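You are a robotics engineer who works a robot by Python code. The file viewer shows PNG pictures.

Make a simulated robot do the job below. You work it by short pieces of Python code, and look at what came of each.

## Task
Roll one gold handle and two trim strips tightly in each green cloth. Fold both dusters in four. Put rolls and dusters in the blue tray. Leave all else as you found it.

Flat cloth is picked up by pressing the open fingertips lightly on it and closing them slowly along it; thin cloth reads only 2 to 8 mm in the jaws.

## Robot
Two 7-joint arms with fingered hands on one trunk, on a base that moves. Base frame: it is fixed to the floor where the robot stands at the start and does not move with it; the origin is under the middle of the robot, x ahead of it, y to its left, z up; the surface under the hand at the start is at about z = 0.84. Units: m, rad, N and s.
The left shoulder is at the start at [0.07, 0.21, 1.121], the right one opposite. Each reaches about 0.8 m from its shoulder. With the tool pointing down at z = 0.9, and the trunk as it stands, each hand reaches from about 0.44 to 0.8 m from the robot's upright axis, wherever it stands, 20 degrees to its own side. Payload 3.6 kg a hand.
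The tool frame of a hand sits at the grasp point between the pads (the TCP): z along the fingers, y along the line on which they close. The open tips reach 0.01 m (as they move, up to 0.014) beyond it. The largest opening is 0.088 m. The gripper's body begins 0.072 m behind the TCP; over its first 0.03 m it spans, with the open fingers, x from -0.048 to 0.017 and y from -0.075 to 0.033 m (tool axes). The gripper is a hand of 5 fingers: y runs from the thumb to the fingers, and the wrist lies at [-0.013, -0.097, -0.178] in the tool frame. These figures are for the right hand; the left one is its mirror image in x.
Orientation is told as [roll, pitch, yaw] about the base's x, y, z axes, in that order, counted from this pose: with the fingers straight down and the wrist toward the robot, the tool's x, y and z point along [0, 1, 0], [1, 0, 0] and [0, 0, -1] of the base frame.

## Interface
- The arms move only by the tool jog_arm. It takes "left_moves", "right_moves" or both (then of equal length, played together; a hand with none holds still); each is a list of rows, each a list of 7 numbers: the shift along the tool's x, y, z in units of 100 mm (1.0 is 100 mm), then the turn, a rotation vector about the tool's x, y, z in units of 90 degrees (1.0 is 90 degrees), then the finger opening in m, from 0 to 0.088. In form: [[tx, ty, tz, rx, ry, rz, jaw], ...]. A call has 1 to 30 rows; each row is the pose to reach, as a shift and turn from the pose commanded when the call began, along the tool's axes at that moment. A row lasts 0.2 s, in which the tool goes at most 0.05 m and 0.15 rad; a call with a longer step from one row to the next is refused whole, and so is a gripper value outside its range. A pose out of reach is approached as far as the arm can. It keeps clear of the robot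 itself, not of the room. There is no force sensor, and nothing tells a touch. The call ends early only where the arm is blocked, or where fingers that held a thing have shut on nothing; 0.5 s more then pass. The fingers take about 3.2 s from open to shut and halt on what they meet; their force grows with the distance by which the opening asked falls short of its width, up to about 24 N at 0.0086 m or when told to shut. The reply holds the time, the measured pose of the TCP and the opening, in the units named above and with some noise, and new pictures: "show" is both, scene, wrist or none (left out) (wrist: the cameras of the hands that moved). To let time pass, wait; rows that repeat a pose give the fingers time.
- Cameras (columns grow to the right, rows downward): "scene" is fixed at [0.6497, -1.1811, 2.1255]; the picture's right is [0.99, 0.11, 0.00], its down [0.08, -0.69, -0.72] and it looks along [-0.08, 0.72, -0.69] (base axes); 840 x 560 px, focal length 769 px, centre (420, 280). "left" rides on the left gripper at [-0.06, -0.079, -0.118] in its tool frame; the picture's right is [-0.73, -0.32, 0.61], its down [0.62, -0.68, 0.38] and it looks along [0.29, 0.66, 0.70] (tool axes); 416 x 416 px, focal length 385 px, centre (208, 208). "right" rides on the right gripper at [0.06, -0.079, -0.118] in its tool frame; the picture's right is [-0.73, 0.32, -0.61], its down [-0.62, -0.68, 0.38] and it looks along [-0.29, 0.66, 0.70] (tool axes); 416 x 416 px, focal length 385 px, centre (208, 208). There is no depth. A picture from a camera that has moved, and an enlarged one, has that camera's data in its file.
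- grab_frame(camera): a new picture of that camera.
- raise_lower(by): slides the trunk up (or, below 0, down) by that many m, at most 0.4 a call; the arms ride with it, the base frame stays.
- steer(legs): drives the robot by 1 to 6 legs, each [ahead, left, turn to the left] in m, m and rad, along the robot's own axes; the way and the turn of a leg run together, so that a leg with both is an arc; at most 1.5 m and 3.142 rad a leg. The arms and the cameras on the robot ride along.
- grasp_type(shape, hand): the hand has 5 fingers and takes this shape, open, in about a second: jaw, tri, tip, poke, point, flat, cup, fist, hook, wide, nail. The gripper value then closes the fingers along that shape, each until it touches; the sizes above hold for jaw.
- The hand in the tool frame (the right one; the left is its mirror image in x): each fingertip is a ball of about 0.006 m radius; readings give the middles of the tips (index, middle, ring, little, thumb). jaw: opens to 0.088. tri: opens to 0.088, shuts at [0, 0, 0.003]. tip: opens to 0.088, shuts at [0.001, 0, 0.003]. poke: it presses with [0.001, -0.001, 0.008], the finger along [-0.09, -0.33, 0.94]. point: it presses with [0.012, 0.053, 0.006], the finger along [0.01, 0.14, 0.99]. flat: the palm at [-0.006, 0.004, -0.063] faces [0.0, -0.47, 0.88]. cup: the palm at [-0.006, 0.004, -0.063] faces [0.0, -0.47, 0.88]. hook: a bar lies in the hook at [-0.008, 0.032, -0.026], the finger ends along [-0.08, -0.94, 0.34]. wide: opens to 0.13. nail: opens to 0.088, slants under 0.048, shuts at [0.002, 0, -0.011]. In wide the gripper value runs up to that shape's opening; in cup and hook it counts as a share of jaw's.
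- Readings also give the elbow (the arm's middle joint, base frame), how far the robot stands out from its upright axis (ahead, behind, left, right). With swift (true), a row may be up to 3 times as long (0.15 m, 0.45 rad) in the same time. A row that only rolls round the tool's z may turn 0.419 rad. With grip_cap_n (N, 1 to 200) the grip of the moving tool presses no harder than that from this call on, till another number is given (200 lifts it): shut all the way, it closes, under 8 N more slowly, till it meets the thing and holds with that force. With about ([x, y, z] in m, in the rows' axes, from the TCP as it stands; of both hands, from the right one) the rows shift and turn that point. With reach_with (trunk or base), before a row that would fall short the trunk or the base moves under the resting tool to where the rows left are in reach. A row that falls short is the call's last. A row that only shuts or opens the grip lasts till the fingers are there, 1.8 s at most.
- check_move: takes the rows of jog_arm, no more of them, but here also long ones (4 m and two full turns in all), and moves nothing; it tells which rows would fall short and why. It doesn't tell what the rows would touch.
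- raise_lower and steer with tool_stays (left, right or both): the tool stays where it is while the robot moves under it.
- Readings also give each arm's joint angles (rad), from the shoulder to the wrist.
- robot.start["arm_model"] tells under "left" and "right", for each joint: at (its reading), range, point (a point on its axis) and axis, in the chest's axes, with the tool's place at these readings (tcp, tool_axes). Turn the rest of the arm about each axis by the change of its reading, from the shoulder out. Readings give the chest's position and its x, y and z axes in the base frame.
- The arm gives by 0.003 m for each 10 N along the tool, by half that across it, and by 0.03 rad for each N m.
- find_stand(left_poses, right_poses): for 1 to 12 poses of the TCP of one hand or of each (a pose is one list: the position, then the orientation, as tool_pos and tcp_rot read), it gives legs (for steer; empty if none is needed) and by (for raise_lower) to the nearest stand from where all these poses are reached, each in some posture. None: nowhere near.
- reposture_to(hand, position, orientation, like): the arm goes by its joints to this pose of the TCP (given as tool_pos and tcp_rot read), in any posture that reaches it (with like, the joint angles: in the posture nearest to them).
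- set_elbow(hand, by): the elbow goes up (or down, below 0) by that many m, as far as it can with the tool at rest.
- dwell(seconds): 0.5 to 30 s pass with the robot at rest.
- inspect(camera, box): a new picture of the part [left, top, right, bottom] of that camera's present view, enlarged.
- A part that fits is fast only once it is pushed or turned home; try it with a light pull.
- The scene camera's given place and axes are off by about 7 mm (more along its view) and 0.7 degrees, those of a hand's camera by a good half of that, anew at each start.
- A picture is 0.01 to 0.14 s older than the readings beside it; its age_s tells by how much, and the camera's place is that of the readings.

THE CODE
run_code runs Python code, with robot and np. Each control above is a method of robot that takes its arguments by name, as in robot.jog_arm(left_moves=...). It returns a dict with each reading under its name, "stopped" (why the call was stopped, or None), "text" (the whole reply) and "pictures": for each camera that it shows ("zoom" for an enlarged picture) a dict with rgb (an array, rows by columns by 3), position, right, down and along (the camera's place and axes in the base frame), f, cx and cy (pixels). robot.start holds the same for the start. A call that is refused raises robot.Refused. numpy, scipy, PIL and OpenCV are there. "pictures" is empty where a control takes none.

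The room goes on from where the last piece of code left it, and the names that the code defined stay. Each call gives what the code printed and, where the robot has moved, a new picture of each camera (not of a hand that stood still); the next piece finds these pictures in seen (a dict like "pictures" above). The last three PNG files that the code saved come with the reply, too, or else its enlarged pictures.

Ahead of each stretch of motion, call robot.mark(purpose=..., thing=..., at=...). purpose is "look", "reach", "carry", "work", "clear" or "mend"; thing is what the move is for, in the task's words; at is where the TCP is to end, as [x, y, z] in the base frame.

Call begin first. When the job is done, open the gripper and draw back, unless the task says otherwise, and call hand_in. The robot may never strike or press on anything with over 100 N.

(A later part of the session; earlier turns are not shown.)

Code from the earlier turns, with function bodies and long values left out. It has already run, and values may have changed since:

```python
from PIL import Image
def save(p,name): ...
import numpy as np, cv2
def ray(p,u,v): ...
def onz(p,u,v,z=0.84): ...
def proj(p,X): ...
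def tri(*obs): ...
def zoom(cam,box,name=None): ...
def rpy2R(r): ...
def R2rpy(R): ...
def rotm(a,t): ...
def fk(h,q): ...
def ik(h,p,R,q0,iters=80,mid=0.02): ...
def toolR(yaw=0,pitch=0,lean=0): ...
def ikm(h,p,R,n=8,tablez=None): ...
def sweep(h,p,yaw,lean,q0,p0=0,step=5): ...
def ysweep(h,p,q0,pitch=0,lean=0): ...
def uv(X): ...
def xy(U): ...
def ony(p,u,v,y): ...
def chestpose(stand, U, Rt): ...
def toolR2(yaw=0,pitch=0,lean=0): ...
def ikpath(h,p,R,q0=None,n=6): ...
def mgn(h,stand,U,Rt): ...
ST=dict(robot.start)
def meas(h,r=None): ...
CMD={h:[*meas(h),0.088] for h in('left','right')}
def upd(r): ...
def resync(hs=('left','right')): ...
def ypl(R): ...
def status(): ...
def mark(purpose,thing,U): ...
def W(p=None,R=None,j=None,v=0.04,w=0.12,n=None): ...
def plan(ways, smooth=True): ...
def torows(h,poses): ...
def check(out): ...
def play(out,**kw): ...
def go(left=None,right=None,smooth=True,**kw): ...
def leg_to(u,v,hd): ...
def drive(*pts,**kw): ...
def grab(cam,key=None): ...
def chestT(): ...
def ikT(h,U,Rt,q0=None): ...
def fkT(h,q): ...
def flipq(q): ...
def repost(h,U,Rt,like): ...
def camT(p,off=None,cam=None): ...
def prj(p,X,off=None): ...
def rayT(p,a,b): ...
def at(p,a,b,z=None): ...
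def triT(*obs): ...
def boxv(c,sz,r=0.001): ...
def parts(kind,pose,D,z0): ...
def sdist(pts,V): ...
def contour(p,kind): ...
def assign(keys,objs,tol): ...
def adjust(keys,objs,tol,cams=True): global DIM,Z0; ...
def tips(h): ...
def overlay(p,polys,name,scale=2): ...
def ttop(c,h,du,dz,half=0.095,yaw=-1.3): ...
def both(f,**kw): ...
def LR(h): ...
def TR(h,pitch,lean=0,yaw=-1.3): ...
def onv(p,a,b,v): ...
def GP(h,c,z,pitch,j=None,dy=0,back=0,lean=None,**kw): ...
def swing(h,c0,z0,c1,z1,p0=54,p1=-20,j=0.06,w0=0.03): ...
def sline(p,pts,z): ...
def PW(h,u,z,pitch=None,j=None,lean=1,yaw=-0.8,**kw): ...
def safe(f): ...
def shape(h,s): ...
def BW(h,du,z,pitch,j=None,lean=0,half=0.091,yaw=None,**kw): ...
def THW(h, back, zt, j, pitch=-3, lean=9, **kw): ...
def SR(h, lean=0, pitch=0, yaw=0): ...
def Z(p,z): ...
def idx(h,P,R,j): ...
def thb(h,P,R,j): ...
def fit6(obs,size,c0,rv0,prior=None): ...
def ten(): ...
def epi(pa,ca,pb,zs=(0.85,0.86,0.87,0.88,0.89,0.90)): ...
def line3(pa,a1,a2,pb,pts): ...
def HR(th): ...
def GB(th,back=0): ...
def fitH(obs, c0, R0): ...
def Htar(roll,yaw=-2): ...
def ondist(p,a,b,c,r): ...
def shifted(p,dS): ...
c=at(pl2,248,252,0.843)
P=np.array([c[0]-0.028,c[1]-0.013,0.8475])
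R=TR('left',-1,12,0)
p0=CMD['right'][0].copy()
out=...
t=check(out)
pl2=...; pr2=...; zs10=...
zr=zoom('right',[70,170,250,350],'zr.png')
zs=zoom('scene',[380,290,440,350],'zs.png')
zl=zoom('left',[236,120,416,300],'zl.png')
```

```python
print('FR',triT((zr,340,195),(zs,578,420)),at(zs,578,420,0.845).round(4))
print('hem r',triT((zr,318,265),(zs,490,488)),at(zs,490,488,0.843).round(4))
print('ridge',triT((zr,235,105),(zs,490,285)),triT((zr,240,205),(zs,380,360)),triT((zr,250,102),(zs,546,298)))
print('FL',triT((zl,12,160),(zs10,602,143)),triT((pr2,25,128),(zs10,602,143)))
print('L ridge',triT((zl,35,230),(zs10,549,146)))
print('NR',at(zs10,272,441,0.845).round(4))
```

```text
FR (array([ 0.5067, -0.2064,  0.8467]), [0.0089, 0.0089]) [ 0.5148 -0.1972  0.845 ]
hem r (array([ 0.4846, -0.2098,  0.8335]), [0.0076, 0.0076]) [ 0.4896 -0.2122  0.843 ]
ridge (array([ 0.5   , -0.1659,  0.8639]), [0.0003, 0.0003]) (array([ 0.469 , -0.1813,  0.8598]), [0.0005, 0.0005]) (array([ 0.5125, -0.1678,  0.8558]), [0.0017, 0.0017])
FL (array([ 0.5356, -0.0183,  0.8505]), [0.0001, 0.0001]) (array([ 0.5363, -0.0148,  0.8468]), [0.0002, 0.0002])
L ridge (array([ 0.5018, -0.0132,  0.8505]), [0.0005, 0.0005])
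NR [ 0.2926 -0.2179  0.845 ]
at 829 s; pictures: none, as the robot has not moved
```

```python
PR=np.array([0.492,-0.203,0.8475]);PL=np.array([0.512,-0.030,0.8475])
out=plan({'right':[W(PR+[0,-0.012,0.04],TR('right',-1,14,0),0.026)],'left':[W(PL+[0,0.012,0.04],TR('left',-1,14,0),0.03)]})
t=check(out);print(t[:100])
if 'every row' in t:
    mark('reach','green cloth far corners',PR)
    play(out)
    pr3=grab('right');pl3=grab('left')
    zr3=zoom('right',[70,220,250,400],'zr.png');zr3['cam']='right'
    zl3=zoom('left',[166,220,346,400],'zl.png');zl3['cam']='left'
    print(prj(zr3,PR-[0,0,0.005]),prj(zl3,PL-[0,0,0.005]))
```

```text
every row is in reach
left fingertips at the last pose, as now bent (base frame): [[0.514, 0.152, 0.
[[153.4282 198.7911]] [[241.5741 208.7012]]
at 831 s; pictures: scene, right, left, zr.png, zl.png
```

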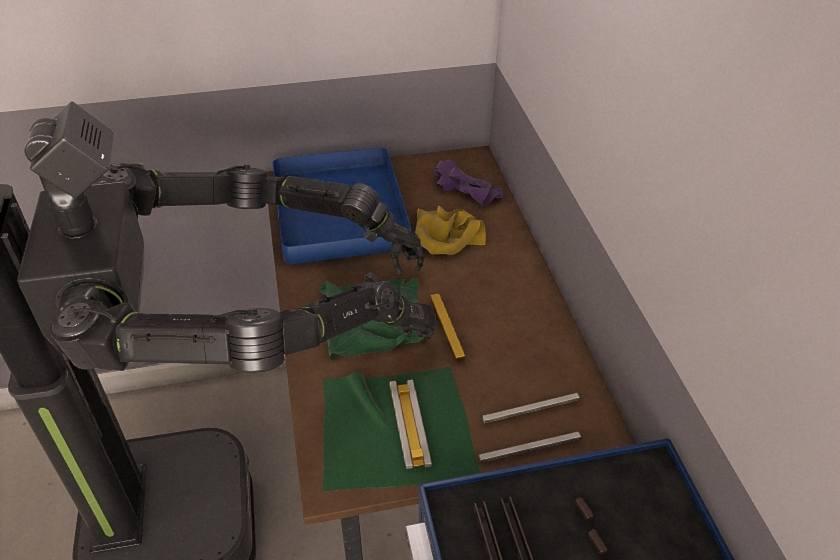

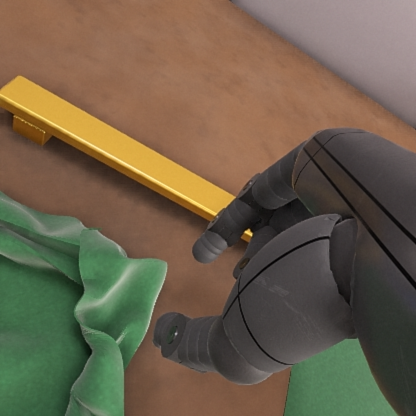

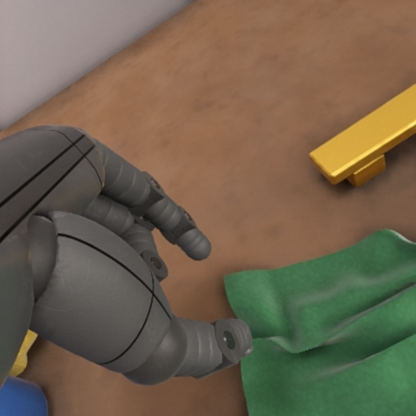

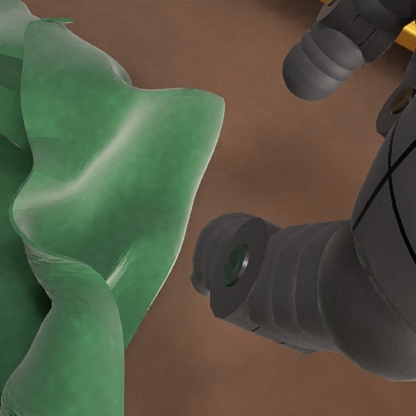

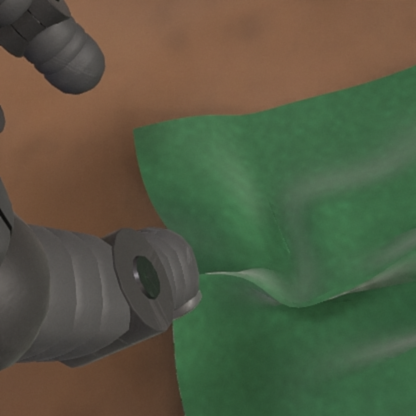

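```python
print(triT((zr3,223,95),(zs,578,420)),triT((zr3,188,235),(zs,490,488)),triT((zr3,132,85),(zs,540,365)))
print(triT((zl3,134,129),(zs10,602,143)),triT((zl3,195,275),(zs10,549,146)))
```

```text
(array([ 0.5134, -0.205 ,  0.8547]), [0.0008, 0.0008]) (array([ 0.4891, -0.2126,  0.8431]), [0.0005, 0.0005]) (array([ 0.5068, -0.1868,  0.8544]), [0.0011, 0.0011])
(array([ 0.5358, -0.0179,  0.8504]), [0.0003, 0.0003]) (array([ 0.5001, -0.0179,  0.8543]), [0.0006, 0.0006])
at 831 s; pictures: none, as the robot has not moved
```

```python
PR=np.array([0.490,-0.202,0.8475]);PL=np.array([0.512,-0.031,0.8475])
go(right=[W(PR+[0,0,0.015],v=0.015),W(PR,v=0.008),W(j=0.0,n=7),W(n=2)],left=[W(PL+[0,0,0.015]),W(PL),W(j=0.0),W()],grip_cap_n=14)
print(ST['left_grip_width'],ST['right_grip_width'],ten())
mark('work','green cloth',[0.51,-0.09,0.87])
safe(lambda:go(right=[W(PR+[0.005,0,0.016],v=0.01),W([0.507,-0.207,0.872],v=0.008)],left=[W(PL+[0,0.005,0.016]),W([0.51,0.008,0.872],v=0.008)]))
status()
pr3=grab('right');pl3=grab('left')
```

```text
0.0071 0.0062 [array([ 0.7, -0.7,  2. ]), array([-0.6, -0.4,  1.9])]
t 836.7 stopped None stand [-0.188 -0.104] -1.1 chest z 1.1238
  left [0.5104 0.0039 0.8719] [ -0.5  -1.2 -14.2] w 0.0065 err mm [ 0.4 -4.1 -0.1] 0.6 q [ 1.14  0.44 -1.03  1.16  0.85 -1.03  0.72] elb [0.15 0.21 1.02]
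  right [ 0.5061 -0.204   0.8731] [-0.2 -1.1 14. ] w 0.0059 err mm [-0.9  3.   1.1] 0.2 q [ 1.69  0.35 -2.1   1.13  1.45 -0.56  1.05] elb [ 0.17 -0.4   1.14]
at 837 s; pictures: scene, right, left
```

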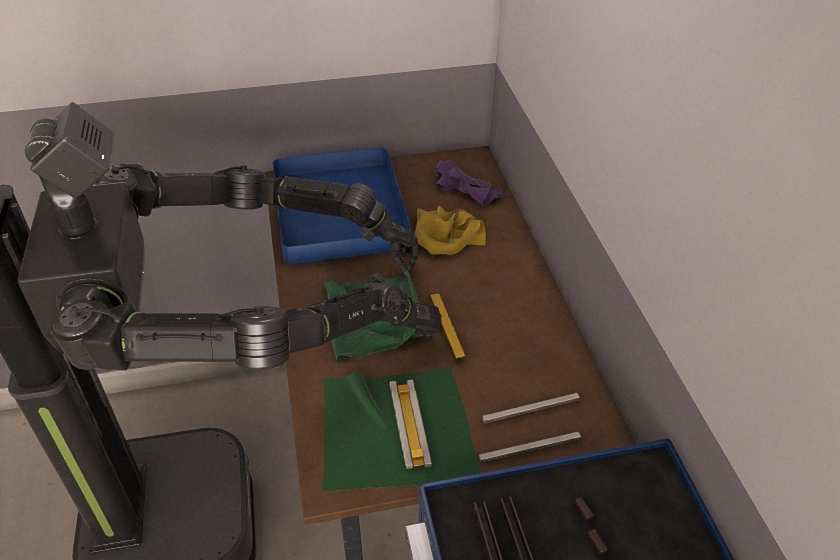

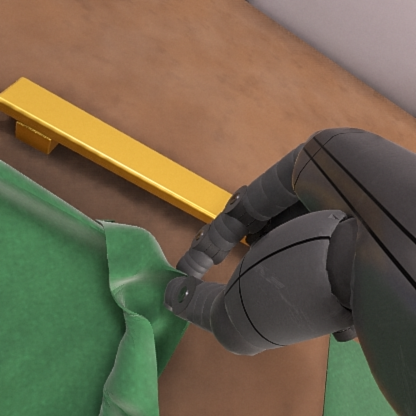

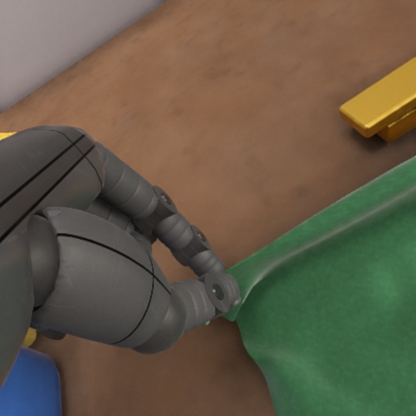

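```python
zr3=zoom('right',[70,195,200,325],'zr.png');zr3['cam']='right'
zr4=zoom('right',[70,286,200,416],'zr2.png');zr4['cam']='right'
zs=zoom('scene',[320,270,440,370],'zs.png');zs['cam']='scene'
```

```text
at 837 s; pictures: zr.png, zr2.png, zs.png
```

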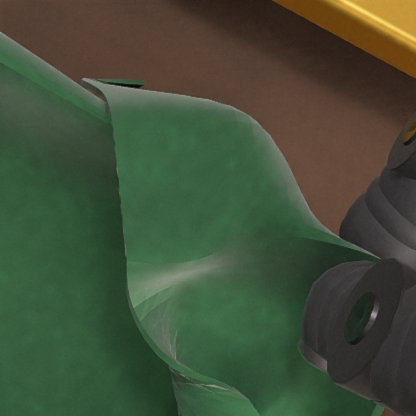

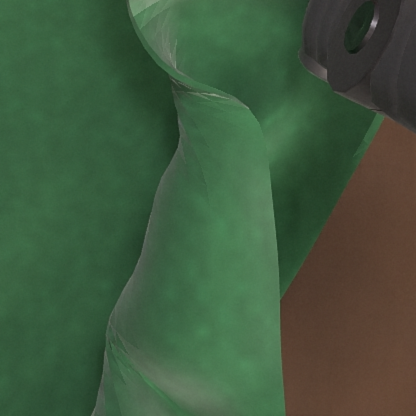

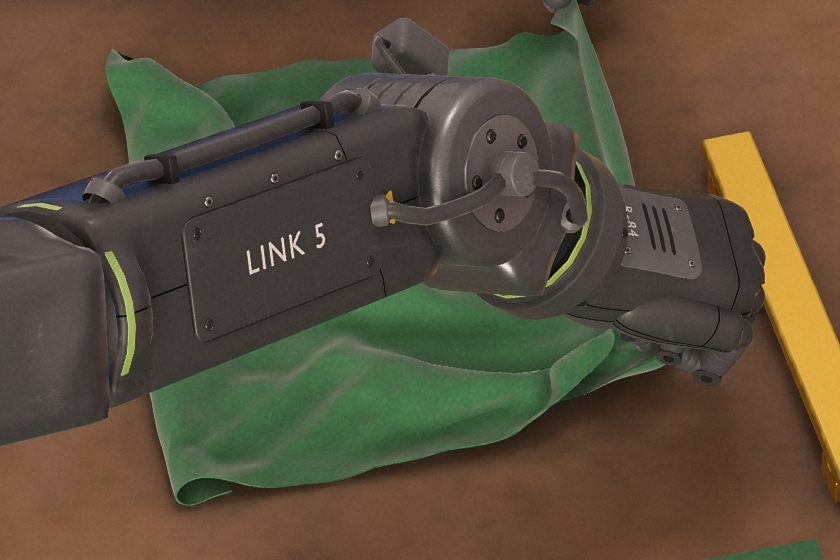

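```python
mark('mend','green cloth',[0.507,-0.168,0.853])
go(left=[W([0.51,0.0,0.871]),W([0.512,0.034,0.854],v=0.012)],right=[W([0.507,-0.204,0.871]),W([0.507,-0.169,0.854])])
go(right=[W(j=0.04)])
go(right=[W([0.505,-0.185,0.885],v=0.018),W([0.475,-0.15,0.90])])
status()
pr3=grab('right')
zr3=zoom('right',[30,190,250,410],'zr.png');zr3['cam']='right'
zs=zoom('scene',[320,260,440,360],'zs.png');zs['cam']='scene'
```

```text
t 841.9 stopped None stand [-0.188 -0.104] -1.1 chest z 1.124
  left [0.5128 0.034  0.8531] [ -0.3  -1.2 -14.1] w 0.0065 err mm [ 0.8  0.  -0.9] 0.4 q [ 1.12  0.48 -1.05  1.13  0.9  -0.97  0.67] elb [0.15 0.22 1.01]
  right [ 0.4735 -0.15    0.9008] [-0.4 -1.2 13.7] w 0.0406 err mm [-1.5  0.   0.8] 0.5 q [ 1.8   0.3  -2.15  1.31  1.32 -0.62  1.35] elb [ 0.17 -0.39  1.18]
at 842 s; pictures: scene, right, left, zr.png, zs.png
```

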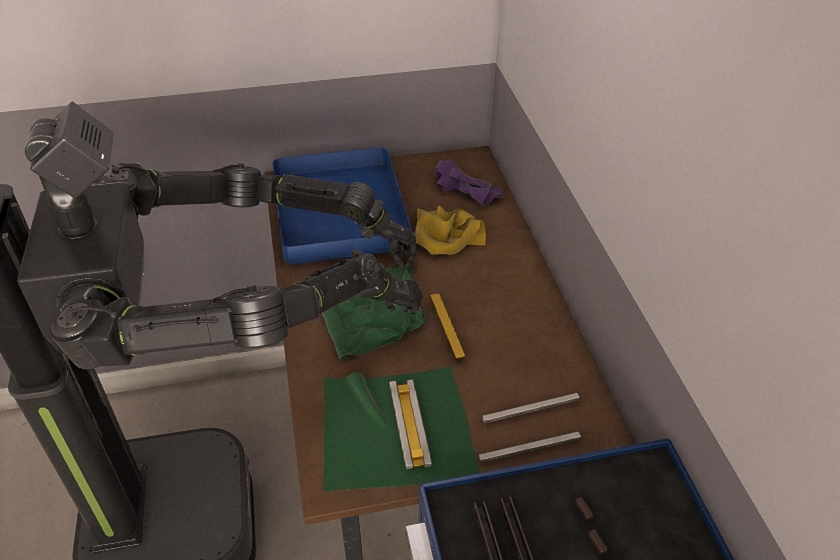

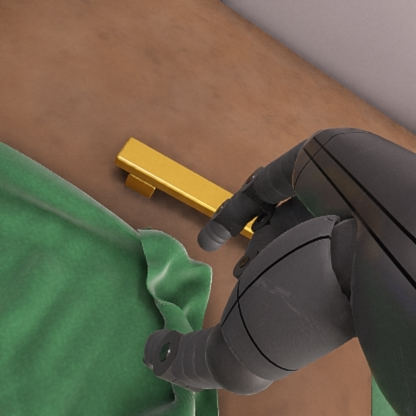

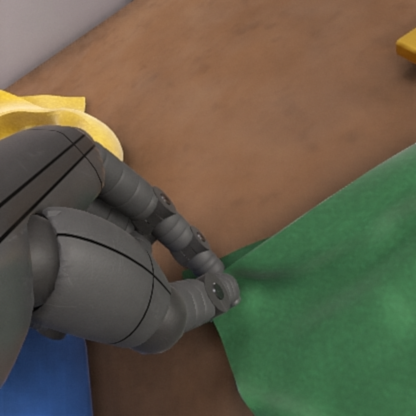

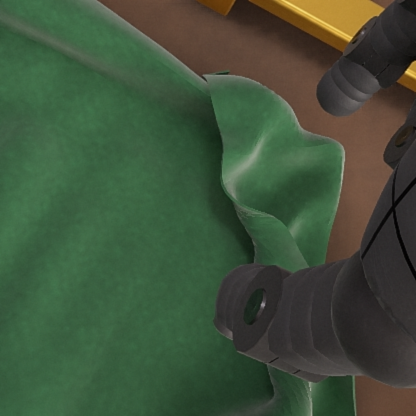

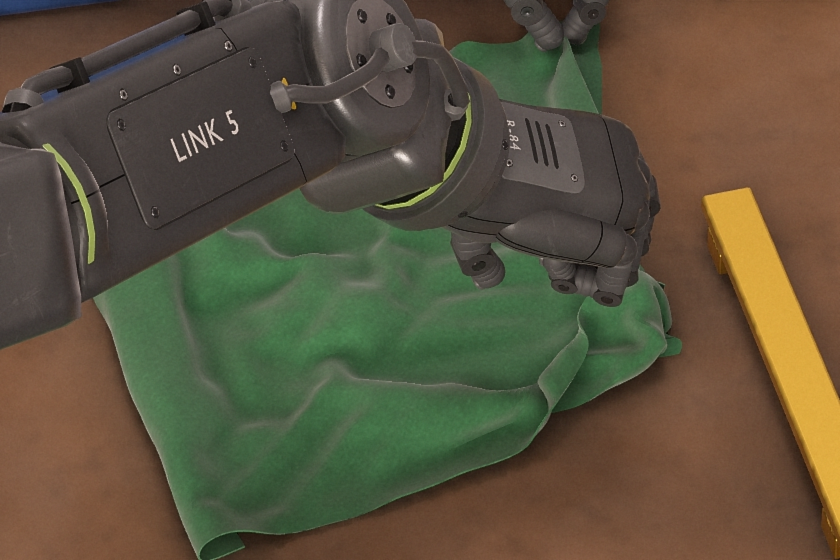

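```python
R=TR('right',-1,5,0)
out=plan({'right':[W([0.470,-0.095,0.875],R,0.04),W([0.470,-0.098,0.848],v=0.01),W([0.470,-0.245,0.848],v=0.011),W([0.47,-0.255,0.885],v=0.02)]},smooth=False)
t=check(out);print(t[:100],len(out['right']))
if 'every row' in t:
    mark('mend','green cloth',[0.47,-0.245,0.848])
    safe(lambda:play(out));status()
    pr3=grab('right')
    zs=zoom('scene',[310,255,450,375],'zs.png');zs['cam']='scene'
```

```text
every row is in reach
right fingertips at the last pose, as now bent (base frame): [[0.55, -0.085, 0 21
t 846.6 stopped None stand [-0.188 -0.104] -1.1 chest z 1.1244
  left [0.5128 0.0337 0.8533] [ -0.3  -1.2 -14. ] w 0.0065 err mm [ 0.8 -0.3 -0.7] 0.3 q [ 1.12  0.48 -1.05  1.13  0.9  -0.96  0.67] elb [0.15 0.22 1.01]
  right [ 0.4682 -0.2552  0.8862] [-0.1 -1.1  4.8] w 0.0409 err mm [-1.8 -0.2  1.2] 0.2 q [ 1.74  0.53 -2.05  1.4   1.19 -0.75  1.16] elb [ 0.15 -0.45  1.16]
at 847 s; pictures: scene, right, zs.png
```

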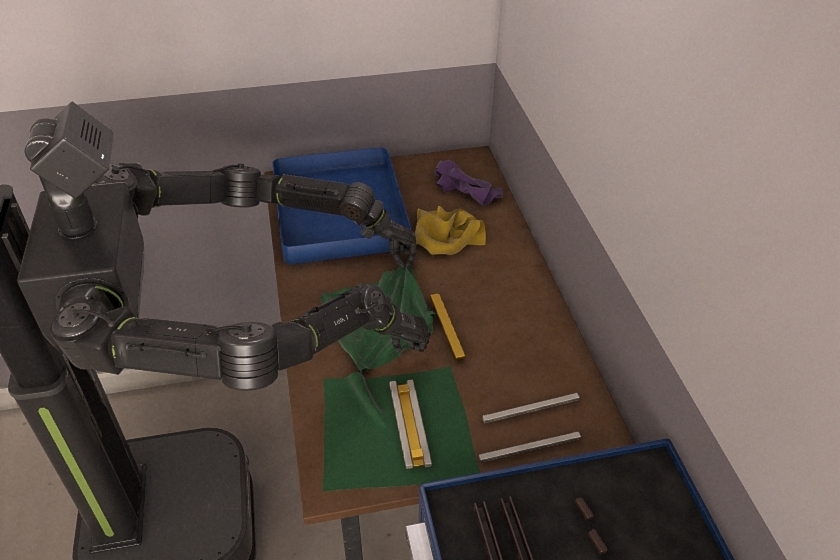

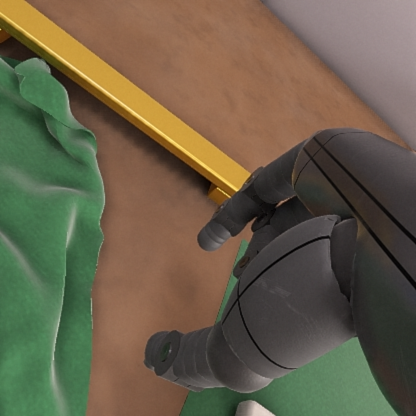

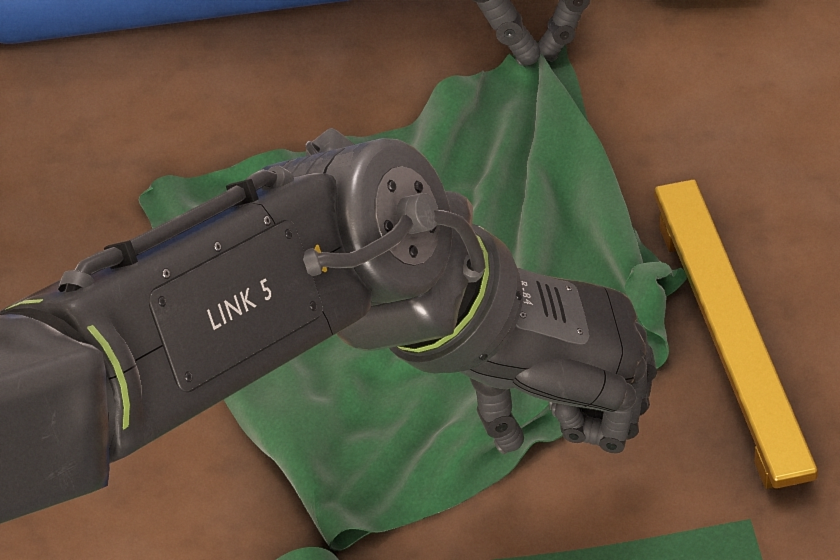

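```python
zr3=zoom('right',[0,30,150,180],'zr.png');zr3['cam']='right'
zs2=zoom('scene',[410,292,455,337],'zs2.png');zs2['cam']='scene'
pl3=grab('left');save(pl3,'l.png')
```

```text
at 847 s; pictures: zr.png, zs2.png, l.png
```

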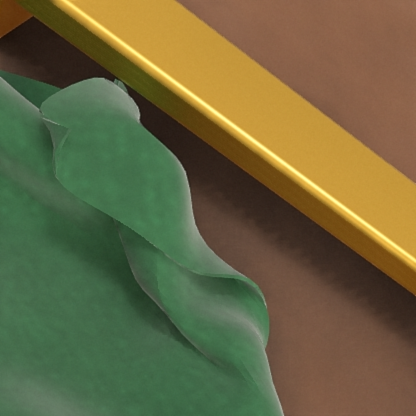

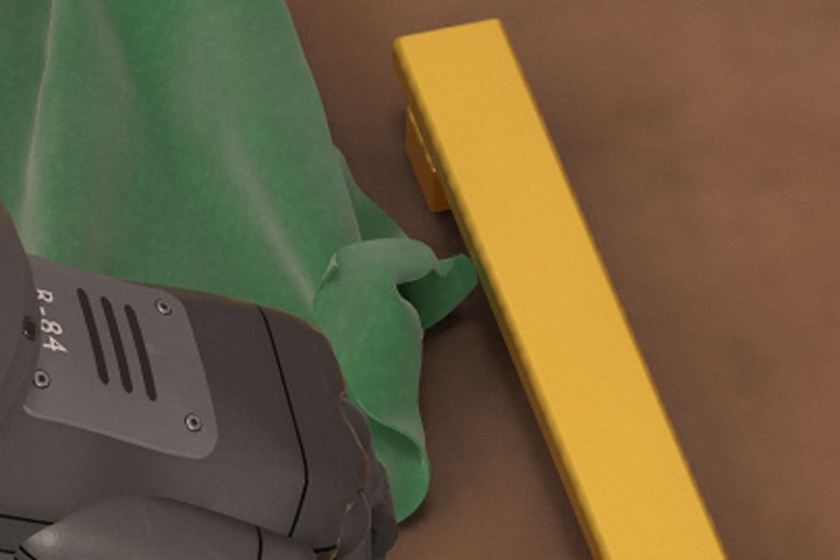

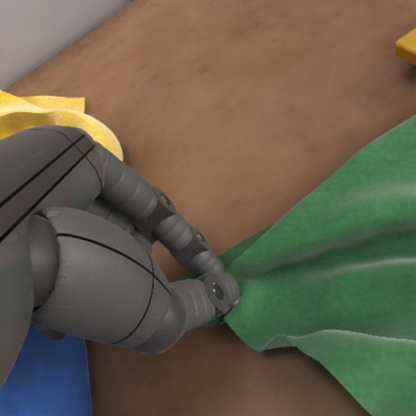

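```python
mark('reach','green cloth near right corner',[0.31,-0.25,0.93])
out=plan({'right':[W([0.40,-0.27,0.94],TR('right',0,15,0)),W([0.30,-0.28,0.95],TR('right',0,20,10))]})
t=check(out);print(t[:100])
if 'every row' in t:
    play(out)
    pr3=grab('right')
    Image.fromarray(cv2.resize(pr3['rgb'],None,fx=2,fy=2,interpolation=cv2.INTER_CUBIC)).save('r.png')
    zs=zoom('scene',[300,255,450,385],'zs.png');zs['cam']='scene'
```

```text
every row is in reach
right fingertips at the last pose, as now bent (base frame): [[0.394, -0.157,
at 848 s; pictures: scene, right, r.png, zs.png
```

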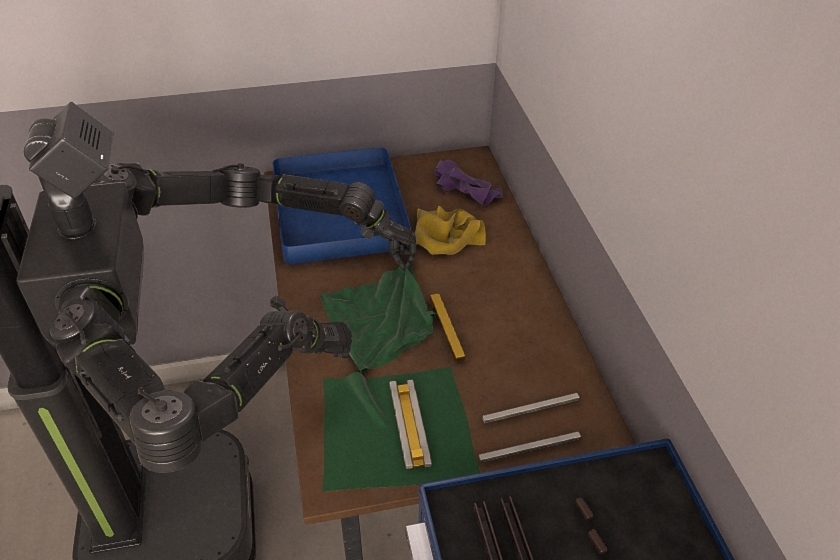

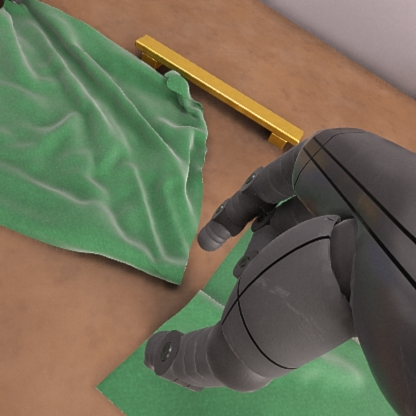

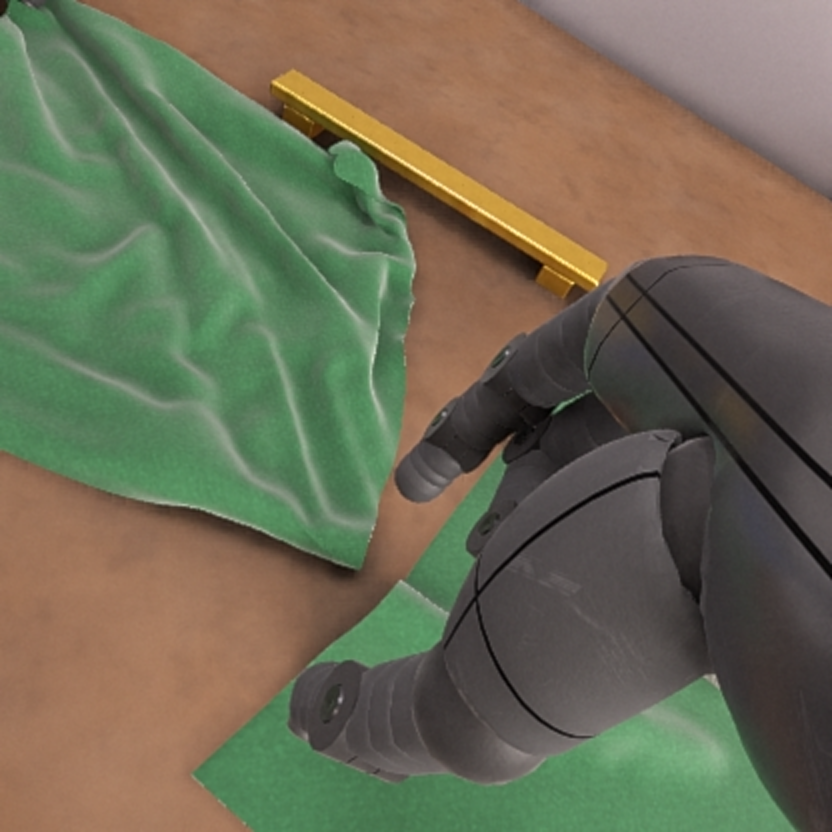

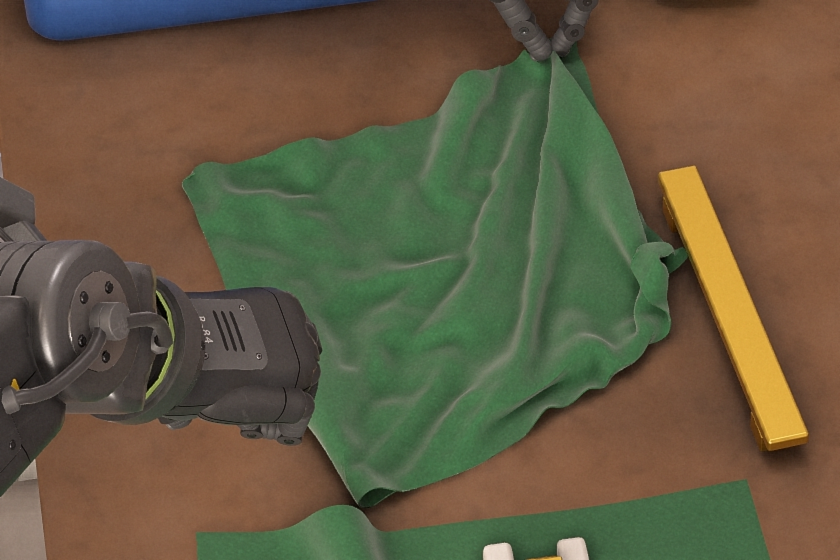

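```python
for a in [(183,183),(362,503),(400,125),(540,415),(578,50),(668,330)]: print(a,at(zs,*a,0.844).round(3))
p0=CMD['left'][0].copy()
go(left=[W(p0+[0,0,0.001],j=0.04)])
SL=np.array([0.335,-0.044,0.848]);SRr=np.array([0.386,-0.226,0.848])
RL=TR('left',-1,12,17);RR=TR('right',-1,12,17)
ways={'left':[W(p0+[0,0.008,0.03],v=0.016),W(SL+[0.03,0.01,0.045],RL),W(SL+[0,0,0.015],v=0.025),W(SL,v=0.008),W([0.285,0.008,0.848],TR('left',-1,12,0),v=0.012),W([0.288,0.008,0.885],v=0.02)],
      'right':[W(),W(SRr+[-0.01,-0.01,0.045],RR),W(SRr+[0,0,0.015]),W(SRr),W([0.285,-0.195,0.848],TR('right',-1,12,0),v=0.012),W([0.288,-0.195,0.885])]}
out=plan(ways,smooth=False)
t=check(out);print(t[:200],len(out['left']))
if 'every row' in t:
    mark('mend','green cloth',[0.285,-0.09,0.848])
    safe(lambda:play(out));status()
    zs=zoom('scene',[290,255,440,385],'zs.png');zs['cam']='scene'
```

```text
(183, 183) [ 0.294 -0.026  0.844]
(362, 503) [ 0.353 -0.27   0.844]
(400, 125) [ 0.419 -0.006  0.844]
(540, 415) [ 0.452 -0.232  0.844]
(578, 50) [0.529 0.033 0.844]
(668, 330) [ 0.53  -0.189  0.844]
every row is in reach
left fingertips at the last pose, as now bent (base frame): [[0.295, 0.106, 0.882], [0.262, 0.113, 0.921], [0.254, 0.125, 0.925], [0.251, 0.136, 0.93], [0.245, 0.09, 0.882]]
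righ 22
t 854.9 stopped None stand [-0.188 -0.104] -1.1 chest z 1.1243
  left [0.2871 0.0087 0.8847] [  0.1  -1.  -11.8] w 0.0406 err mm [-0.9  0.7 -0.3] 0.2 q [ 1.56  0.93 -1.81  2.24  0.73 -1.12  1.64] elb [0.09 0.33 1.12]
  right [ 0.286  -0.1948  0.8857] [ 0.  -1.4 12. ] w 0.0412 err mm [-2.   0.2  0.7] 0.4 q [ 1.66  0.77 -1.92  2.2   0.73 -1.1   1.75] elb [ 0.11 -0.52  1.14]
at 855 s; pictures: scene, right, left, zs.png
```

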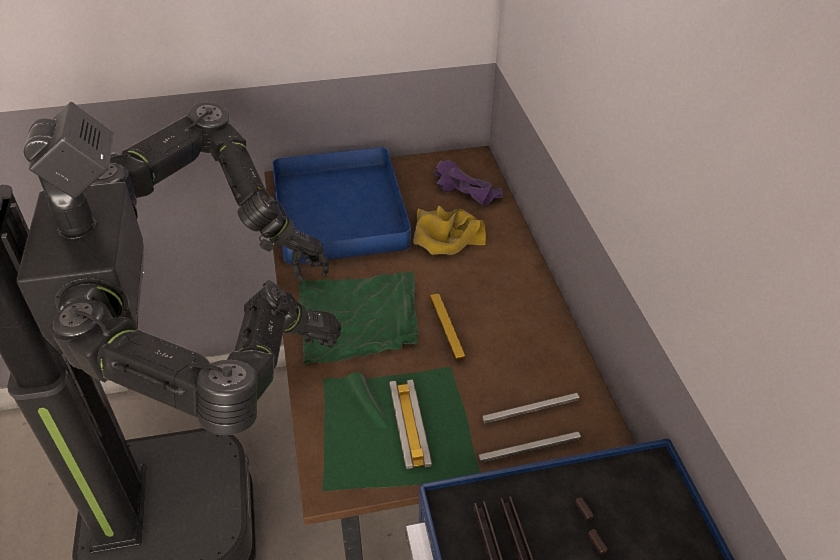

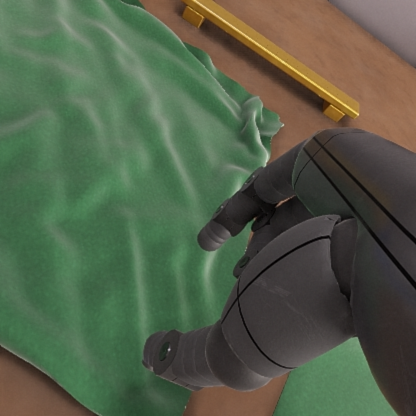

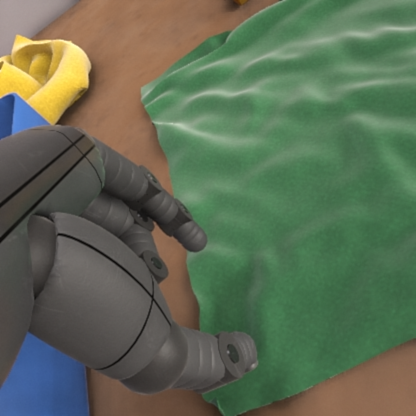

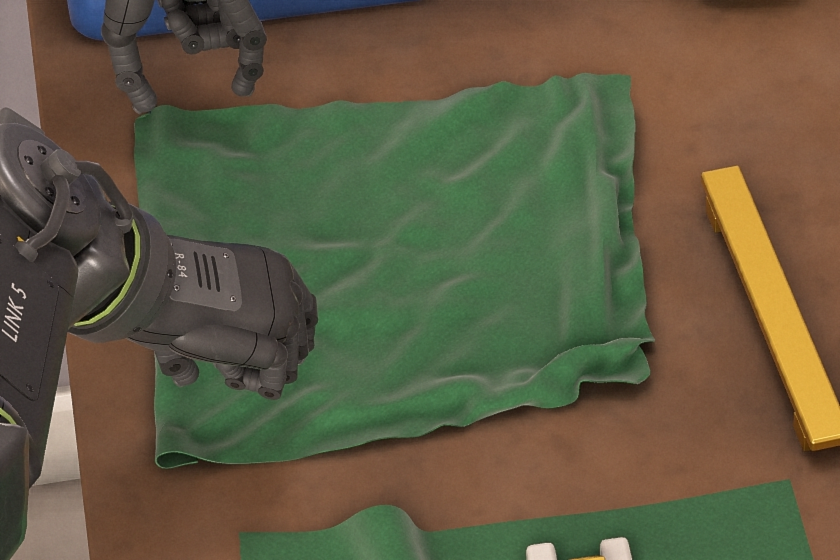

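```python
for a in [(135,118),(300,106),(420,100),(500,83),(630,74),(634,200),(652,341),(648,380),(580,385),(550,407),(440,428),(330,450),(160,466)]: print(a,at(zs,*a,0.843).round(3))
```

```text
(135, 118) [0.251 0.038 0.843]
(300, 106) [0.343 0.027 0.843]
(420, 100) [0.41  0.018 0.843]
(500, 83) [0.456 0.022 0.843]
(630, 74) [0.53  0.013 0.843]
(634, 200) [ 0.511 -0.086  0.843]
(652, 341) [ 0.498 -0.189  0.843]
(648, 380) [ 0.49  -0.215  0.843]
(580, 385) [ 0.455 -0.211  0.843]
(550, 407) [ 0.437 -0.222  0.843]
(440, 428) [ 0.379 -0.224  0.843]
(330, 450) [ 0.322 -0.226  0.843]
(160, 466) [ 0.236 -0.218  0.843]
at 855 s; pictures: none, as the robot has not moved
```

```python
RL=TR('left',-1,12,-3);RR=TR('right',-1,8,-3)
ways={'left':[W([0.41,-0.012,0.885],RL),W([0.445,-0.012,0.862],v=0.025),W([0.445,-0.012,0.8477],v=0.008),W([0.445,-0.004,0.8477]),W([0.44,0.01,0.89],v=0.025),W([0.38,0.06,0.96],TR('left',0,25,0))],
      'right':[W([0.40,-0.16,0.885],RR),W([0.435,-0.155,0.862]),W([0.435,-0.155,0.848]),W([0.432,-0.238,0.848],v=0.011),W([0.44,-0.24,0.89]),W([0.50,-0.20,0.94],TR('right',0,12,3))]}
out=plan(ways,smooth=False)
t=check(out);print(t[:200],len(out['left']))
if 'every row' in t:
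    mark('work','green cloth',[0.432,-0.238,0.848])
    safe(lambda:play(out));shape('right','jaw');status()
    zs=zoom('scene',[290,255,480,385],'zs.png');zs['cam']='scene'
    pr3=grab('right');pl3=grab('left')
```

```text
every row is in reach
left fingertips at the last pose, as now bent (base frame): [[0.366, 0.184, 0.957], [0.33, 0.199, 0.992], [0.323, 0.212, 0.993], [0.319, 0.222, 0.994], [0.316, 0.167, 0.957]]
rig 21
right jaw 0.0818 [[0.0054, 0.049, 0.0025], [-0.0091, 0.0475, 0.0044], [-0.0226, 0.0435, 0.002], [-0.0368, 0.0409, -0.0127], [-0.0007, -0.049, 0.0014]]
t 861.6 stopped None stand [-0.188 -0.104] -1.1 chest z 1.1247
  left [0.3798 0.0599 0.9597] [  0.   0. -25.] w 0.0403 err mm [-0.2 -0.1 -0.3] 0.0 q [ 1.65  1.03 -1.69  1.88  1.25 -0.81  1.17] elb [0.07 0.35 1.14]
  right [ 0.4993 -0.1999  0.9414] [ 2.7 -0.1 11.8] w 0.0818 err mm [-0.7  0.1  1.4] 0.4 q [ 1.67  0.42 -1.79  1.18  1.39 -0.83  0.89] elb [ 0.16 -0.42  1.15]
at 862 s; pictures: scene, right, left, zs.png
```

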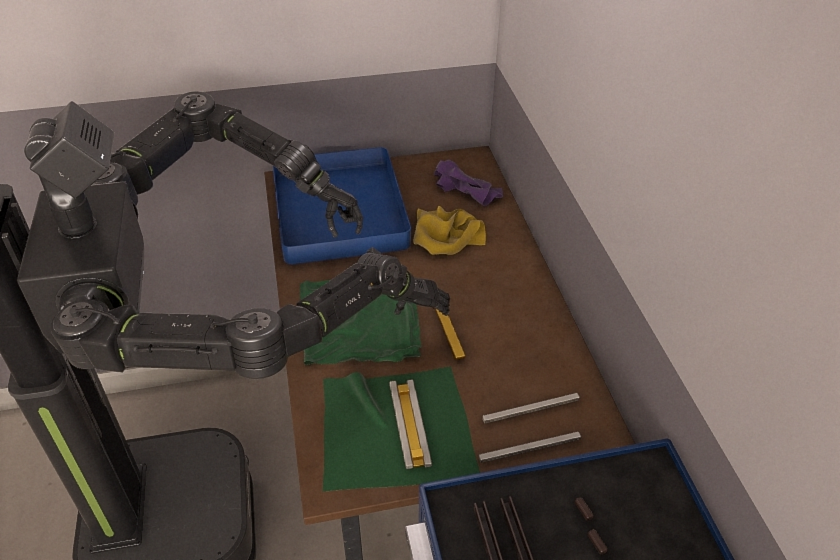

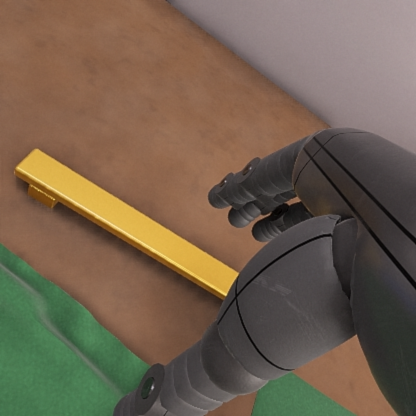

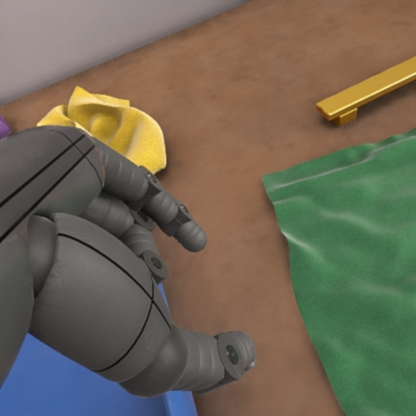

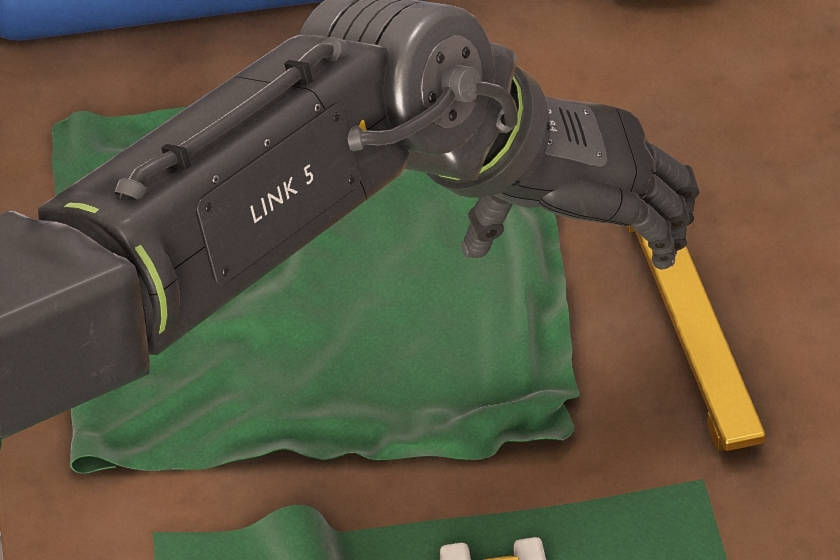

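```python
a=(at(pr3,15,167,0.859)+at(pr3,36,149,0.859))/2;b=(at(zs,722,444,0.859)+at(zs,765,437,0.859))/2
print(a.round(4),b.round(4),((a+b)/2).round(4),np.degrees(np.arctan2(*(a-b)[1::-1])).round(1),np.linalg.norm(a-b).round(4))
for q in [(52,122),(72,470),(260,463),(380,460),(490,455),(572,436),(577,395),(560,240)]: print(q,at(zs,*q,0.843).round(3))
for q in [(263,177),(290,260),(340,416),(416,135)]: print(q,at(pl3,*q,0.843).round(3))
```

```text
[ 0.5574 -0.0877  0.859 ] [ 0.5676 -0.2881  0.859 ] [ 0.5625 -0.1879  0.859 ] 92.9 0.2007
(52, 122) [0.252 0.034 0.843]
(72, 470) [ 0.235 -0.221  0.843]
(260, 463) [ 0.328 -0.237  0.843]
(380, 460) [ 0.388 -0.248  0.843]
(490, 455) [ 0.443 -0.257  0.843]
(572, 436) [ 0.487 -0.253  0.843]
(577, 395) [ 0.495 -0.227  0.843]
(560, 240) [ 0.511 -0.117  0.843]
(263, 177) [ 0.526 -0.012  0.843]
(290, 260) [0.441 0.006 0.843]
(340, 416) [0.34  0.026 0.843]
(416, 135) [ 0.5   -0.14   0.843]
at 862 s; pictures: none, as the robot has not moved
```

```python
Hc=np.array([0.5625,-0.1835,0.856]);R=TR('right',0,4,2.9)
out=plan({'right':[W(Hc+[0,0,0.035],R,0.046),W(Hc,v=0.014)]})
t=check(out);print(t[:200])
if 'every row' in t:
    mark('reach','gold handle',Hc)
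    play(out);go(right=[W(j=0.0)],grip_cap_n=14);print(ST['right_grip_width'],ten())
    Pd=np.array([0.4066,-0.1116,0.859]);Rd=TR('right',0,4,-7.5)
    mark('carry','gold handle',Pd)
    safe(lambda:go(right=[W(Hc+[-0.005,0.002,0.03],v=0.015),W(Pd+[0.03,-0.012,0.035],Rd,v=0.03),W(Pd+[0,0,0.014],v=0.02)]))
    status()
    pr3=grab('right');pl3=grab('left')
    zs=zoom('scene',[290,255,480,385],'zs.png');zs['cam']='scene'
```

```text
right hand would fall short: row 5, 6 (row 5: the arm is stretched; short by 0.007 m and 0.0 rad; the last pose is in reach with the trunk moved by -0.05 m; with reach_with the robot looks for a place
at 862 s; pictures: scene
```

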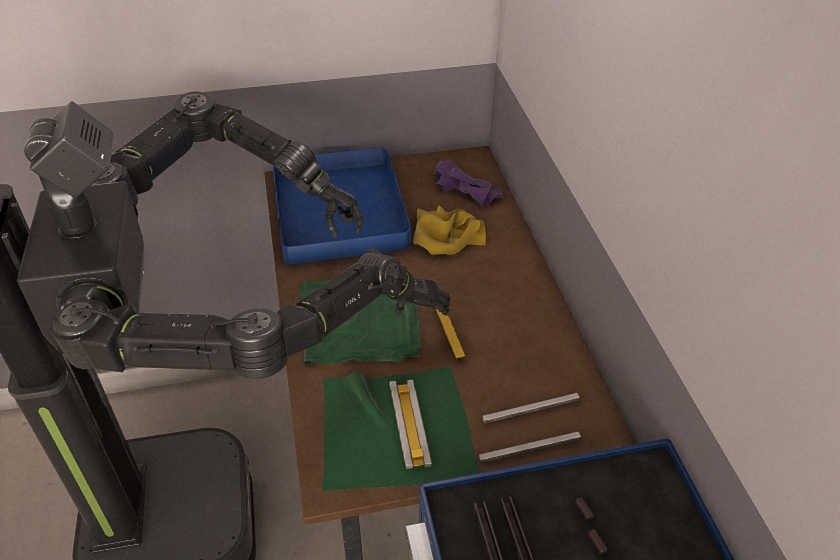

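```python
for pit in (3,4,5,6):
    R=TR('right',pit,5,2.9)
    out=plan({'right':[W(Hc+[0,0,0.035],R,0.046),W(Hc,v=0.014)]})
    t=check(out);print(pit,t[:100])
    if 'every row' in t: break
if 'every row' in t:
    mark('reach','gold handle',Hc)
    play(out);go(right=[W(j=0.0)],grip_cap_n=14);print(ST['right_grip_width'],ten())
    Pd=np.array([0.4066,-0.1116,0.859]);Rd=TR('right',pit,5,-7.5)
    mark('carry','gold handle',Pd)
    safe(lambda:go(right=[W(Hc+[-0.008,0.002,0.03],v=0.015),W(Pd+[0.03,-0.012,0.035],Rd,v=0.03),W(Pd+[0,0,0.014],v=0.02)]))
    status()
    pr3=grab('right');pl3=grab('left')
    zs=zoom('scene',[290,255,480,385],'zs.png');zs['cam']='scene'
```

```text
3 right hand would fall short: row 3, 4, 5, 6 (row 3: the arm is stretched; short by 0.005 m and 0.0 r
4 right hand would fall short: row 3, 4, 5, 6 (row 3: the arm is stretched; short by 0.008 m and 0.017
5 right hand would fall short: row 3, 4, 5, 6 (row 3: the arm is stretched; short by 0.01 m and 0.017 
6 right hand would fall short: row 3, 4, 5, 6 (row 3: the arm is stretched; short by 0.012 m and 0.035
at 862 s; pictures: scene
```

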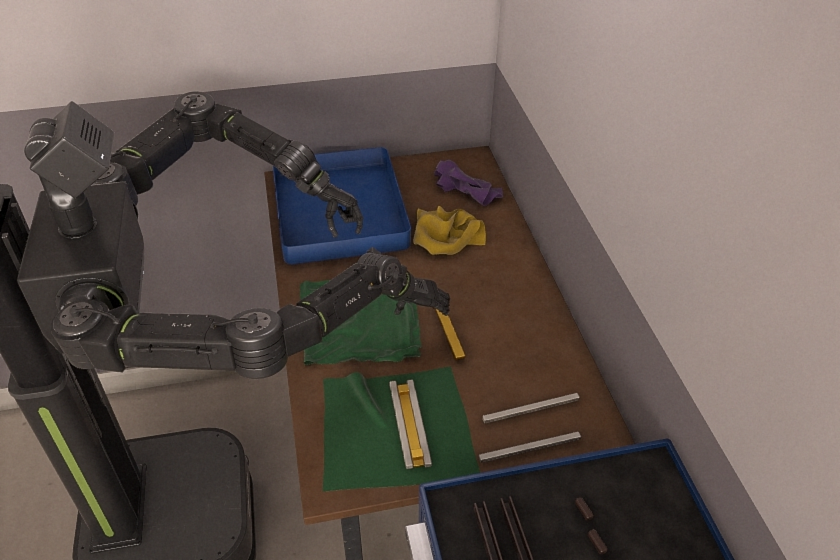

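```python
for pit in (-3,-4,-5,-6):
    R=TR('right',pit,5,2.9)
    out=plan({'right':[W(Hc+[0,0,0.035],R,0.046),W(Hc,v=0.014)]})
    t=check(out);print(pit,t[:100])
    if 'every row' in t: break
if 'every row' in t:
    mark('reach','gold handle',Hc)
    play(out);go(right=[W(j=0.0)],grip_cap_n=14);print(ST['right_grip_width'],ten())
    Pd=np.array([0.4066,-0.1116,0.859]);Rd=TR('right',pit,5,-7.5)
    mark('carry','gold handle',Pd)
    safe(lambda:go(right=[W(Hc+[-0.008,0.002,0.03],v=0.015),W(Pd+[0.03,-0.012,0.035],Rd,v=0.03),W(Pd+[0,0,0.014],v=0.02)]))
    status()
    pr3=grab('right');pl3=grab('left')
    zs=zoom('scene',[290,255,480,385],'zs.png');zs['cam']='scene'
```

```text
-3 every row is in reach
right fingertips at the last pose, as now bent (base frame): [[0.635, 0.026, 0
0.0133 [array([-0.2,  0.1, -0.4]), array([-1. , -0.4,  1.5])]
t 869.5 stopped None stand [-0.188 -0.104] -1.1 chest z 1.1239
  left [0.38   0.0603 0.9595] [  0.   0. -25.] w 0.0403 err mm [-0.   0.3 -0.5] 0.0 q [ 1.65  1.03 -1.69  1.88  1.25 -0.81  1.16] elb [0.07 0.35 1.14]
  right [ 0.4058 -0.111   0.8744] [-7.5 -3.1  4.8] w 0.0118 err mm [-0.8  0.6  1.4] 0.2 q [ 1.69  0.25 -1.97  1.56  0.93 -1.1   1.72] elb [ 0.18 -0.37  1.15]
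at 870 s; pictures: scene, right, zs.png
```

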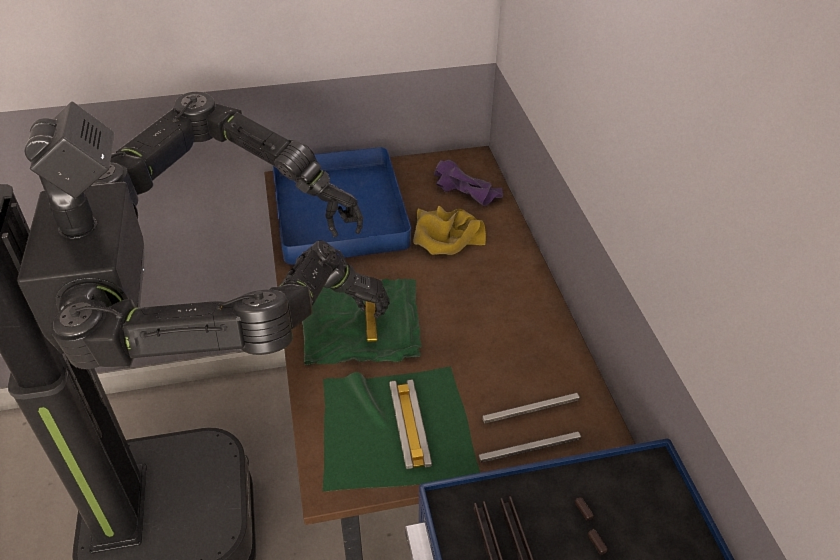

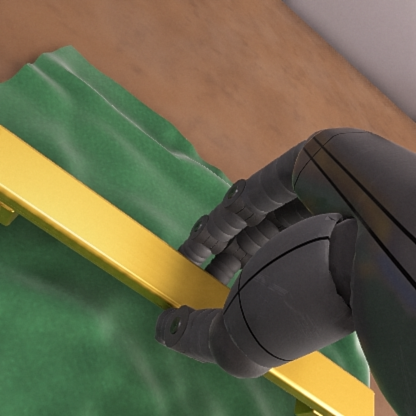

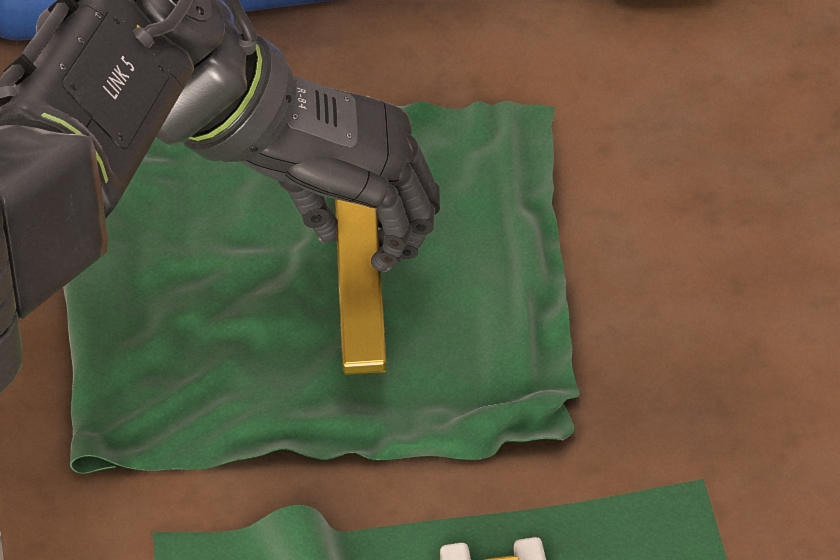

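```python
Image.fromarray(cv2.resize(pl3['rgb'],None,fx=2,fy=2,interpolation=cv2.INTER_CUBIC)).save('l.png')
print('far top edge',line3(pr3,(0,125),(228,288),zs,[(378,240),(381,300),(384,361)]))
print('near top edge',line3(pr3,(0,186),(178,304),zs,[(337,220),(340,300),(344,362)]))
print(triT((pr3,373,391),(zs,384,361)))
```

```text
far top edge [array([ 0.4103, -0.1256,  0.8747]), array([ 0.4041, -0.1691,  0.8755]), array([ 0.398 , -0.2117,  0.8763])]
near top edge [array([ 0.3913, -0.1093,  0.8777]), array([ 0.3828, -0.1686,  0.8799]), array([ 0.3775, -0.2114,  0.8802])]
(array([ 0.3982, -0.2115,  0.8761]), [0.0002, 0.0002])
at 870 s; pictures: l.png
```

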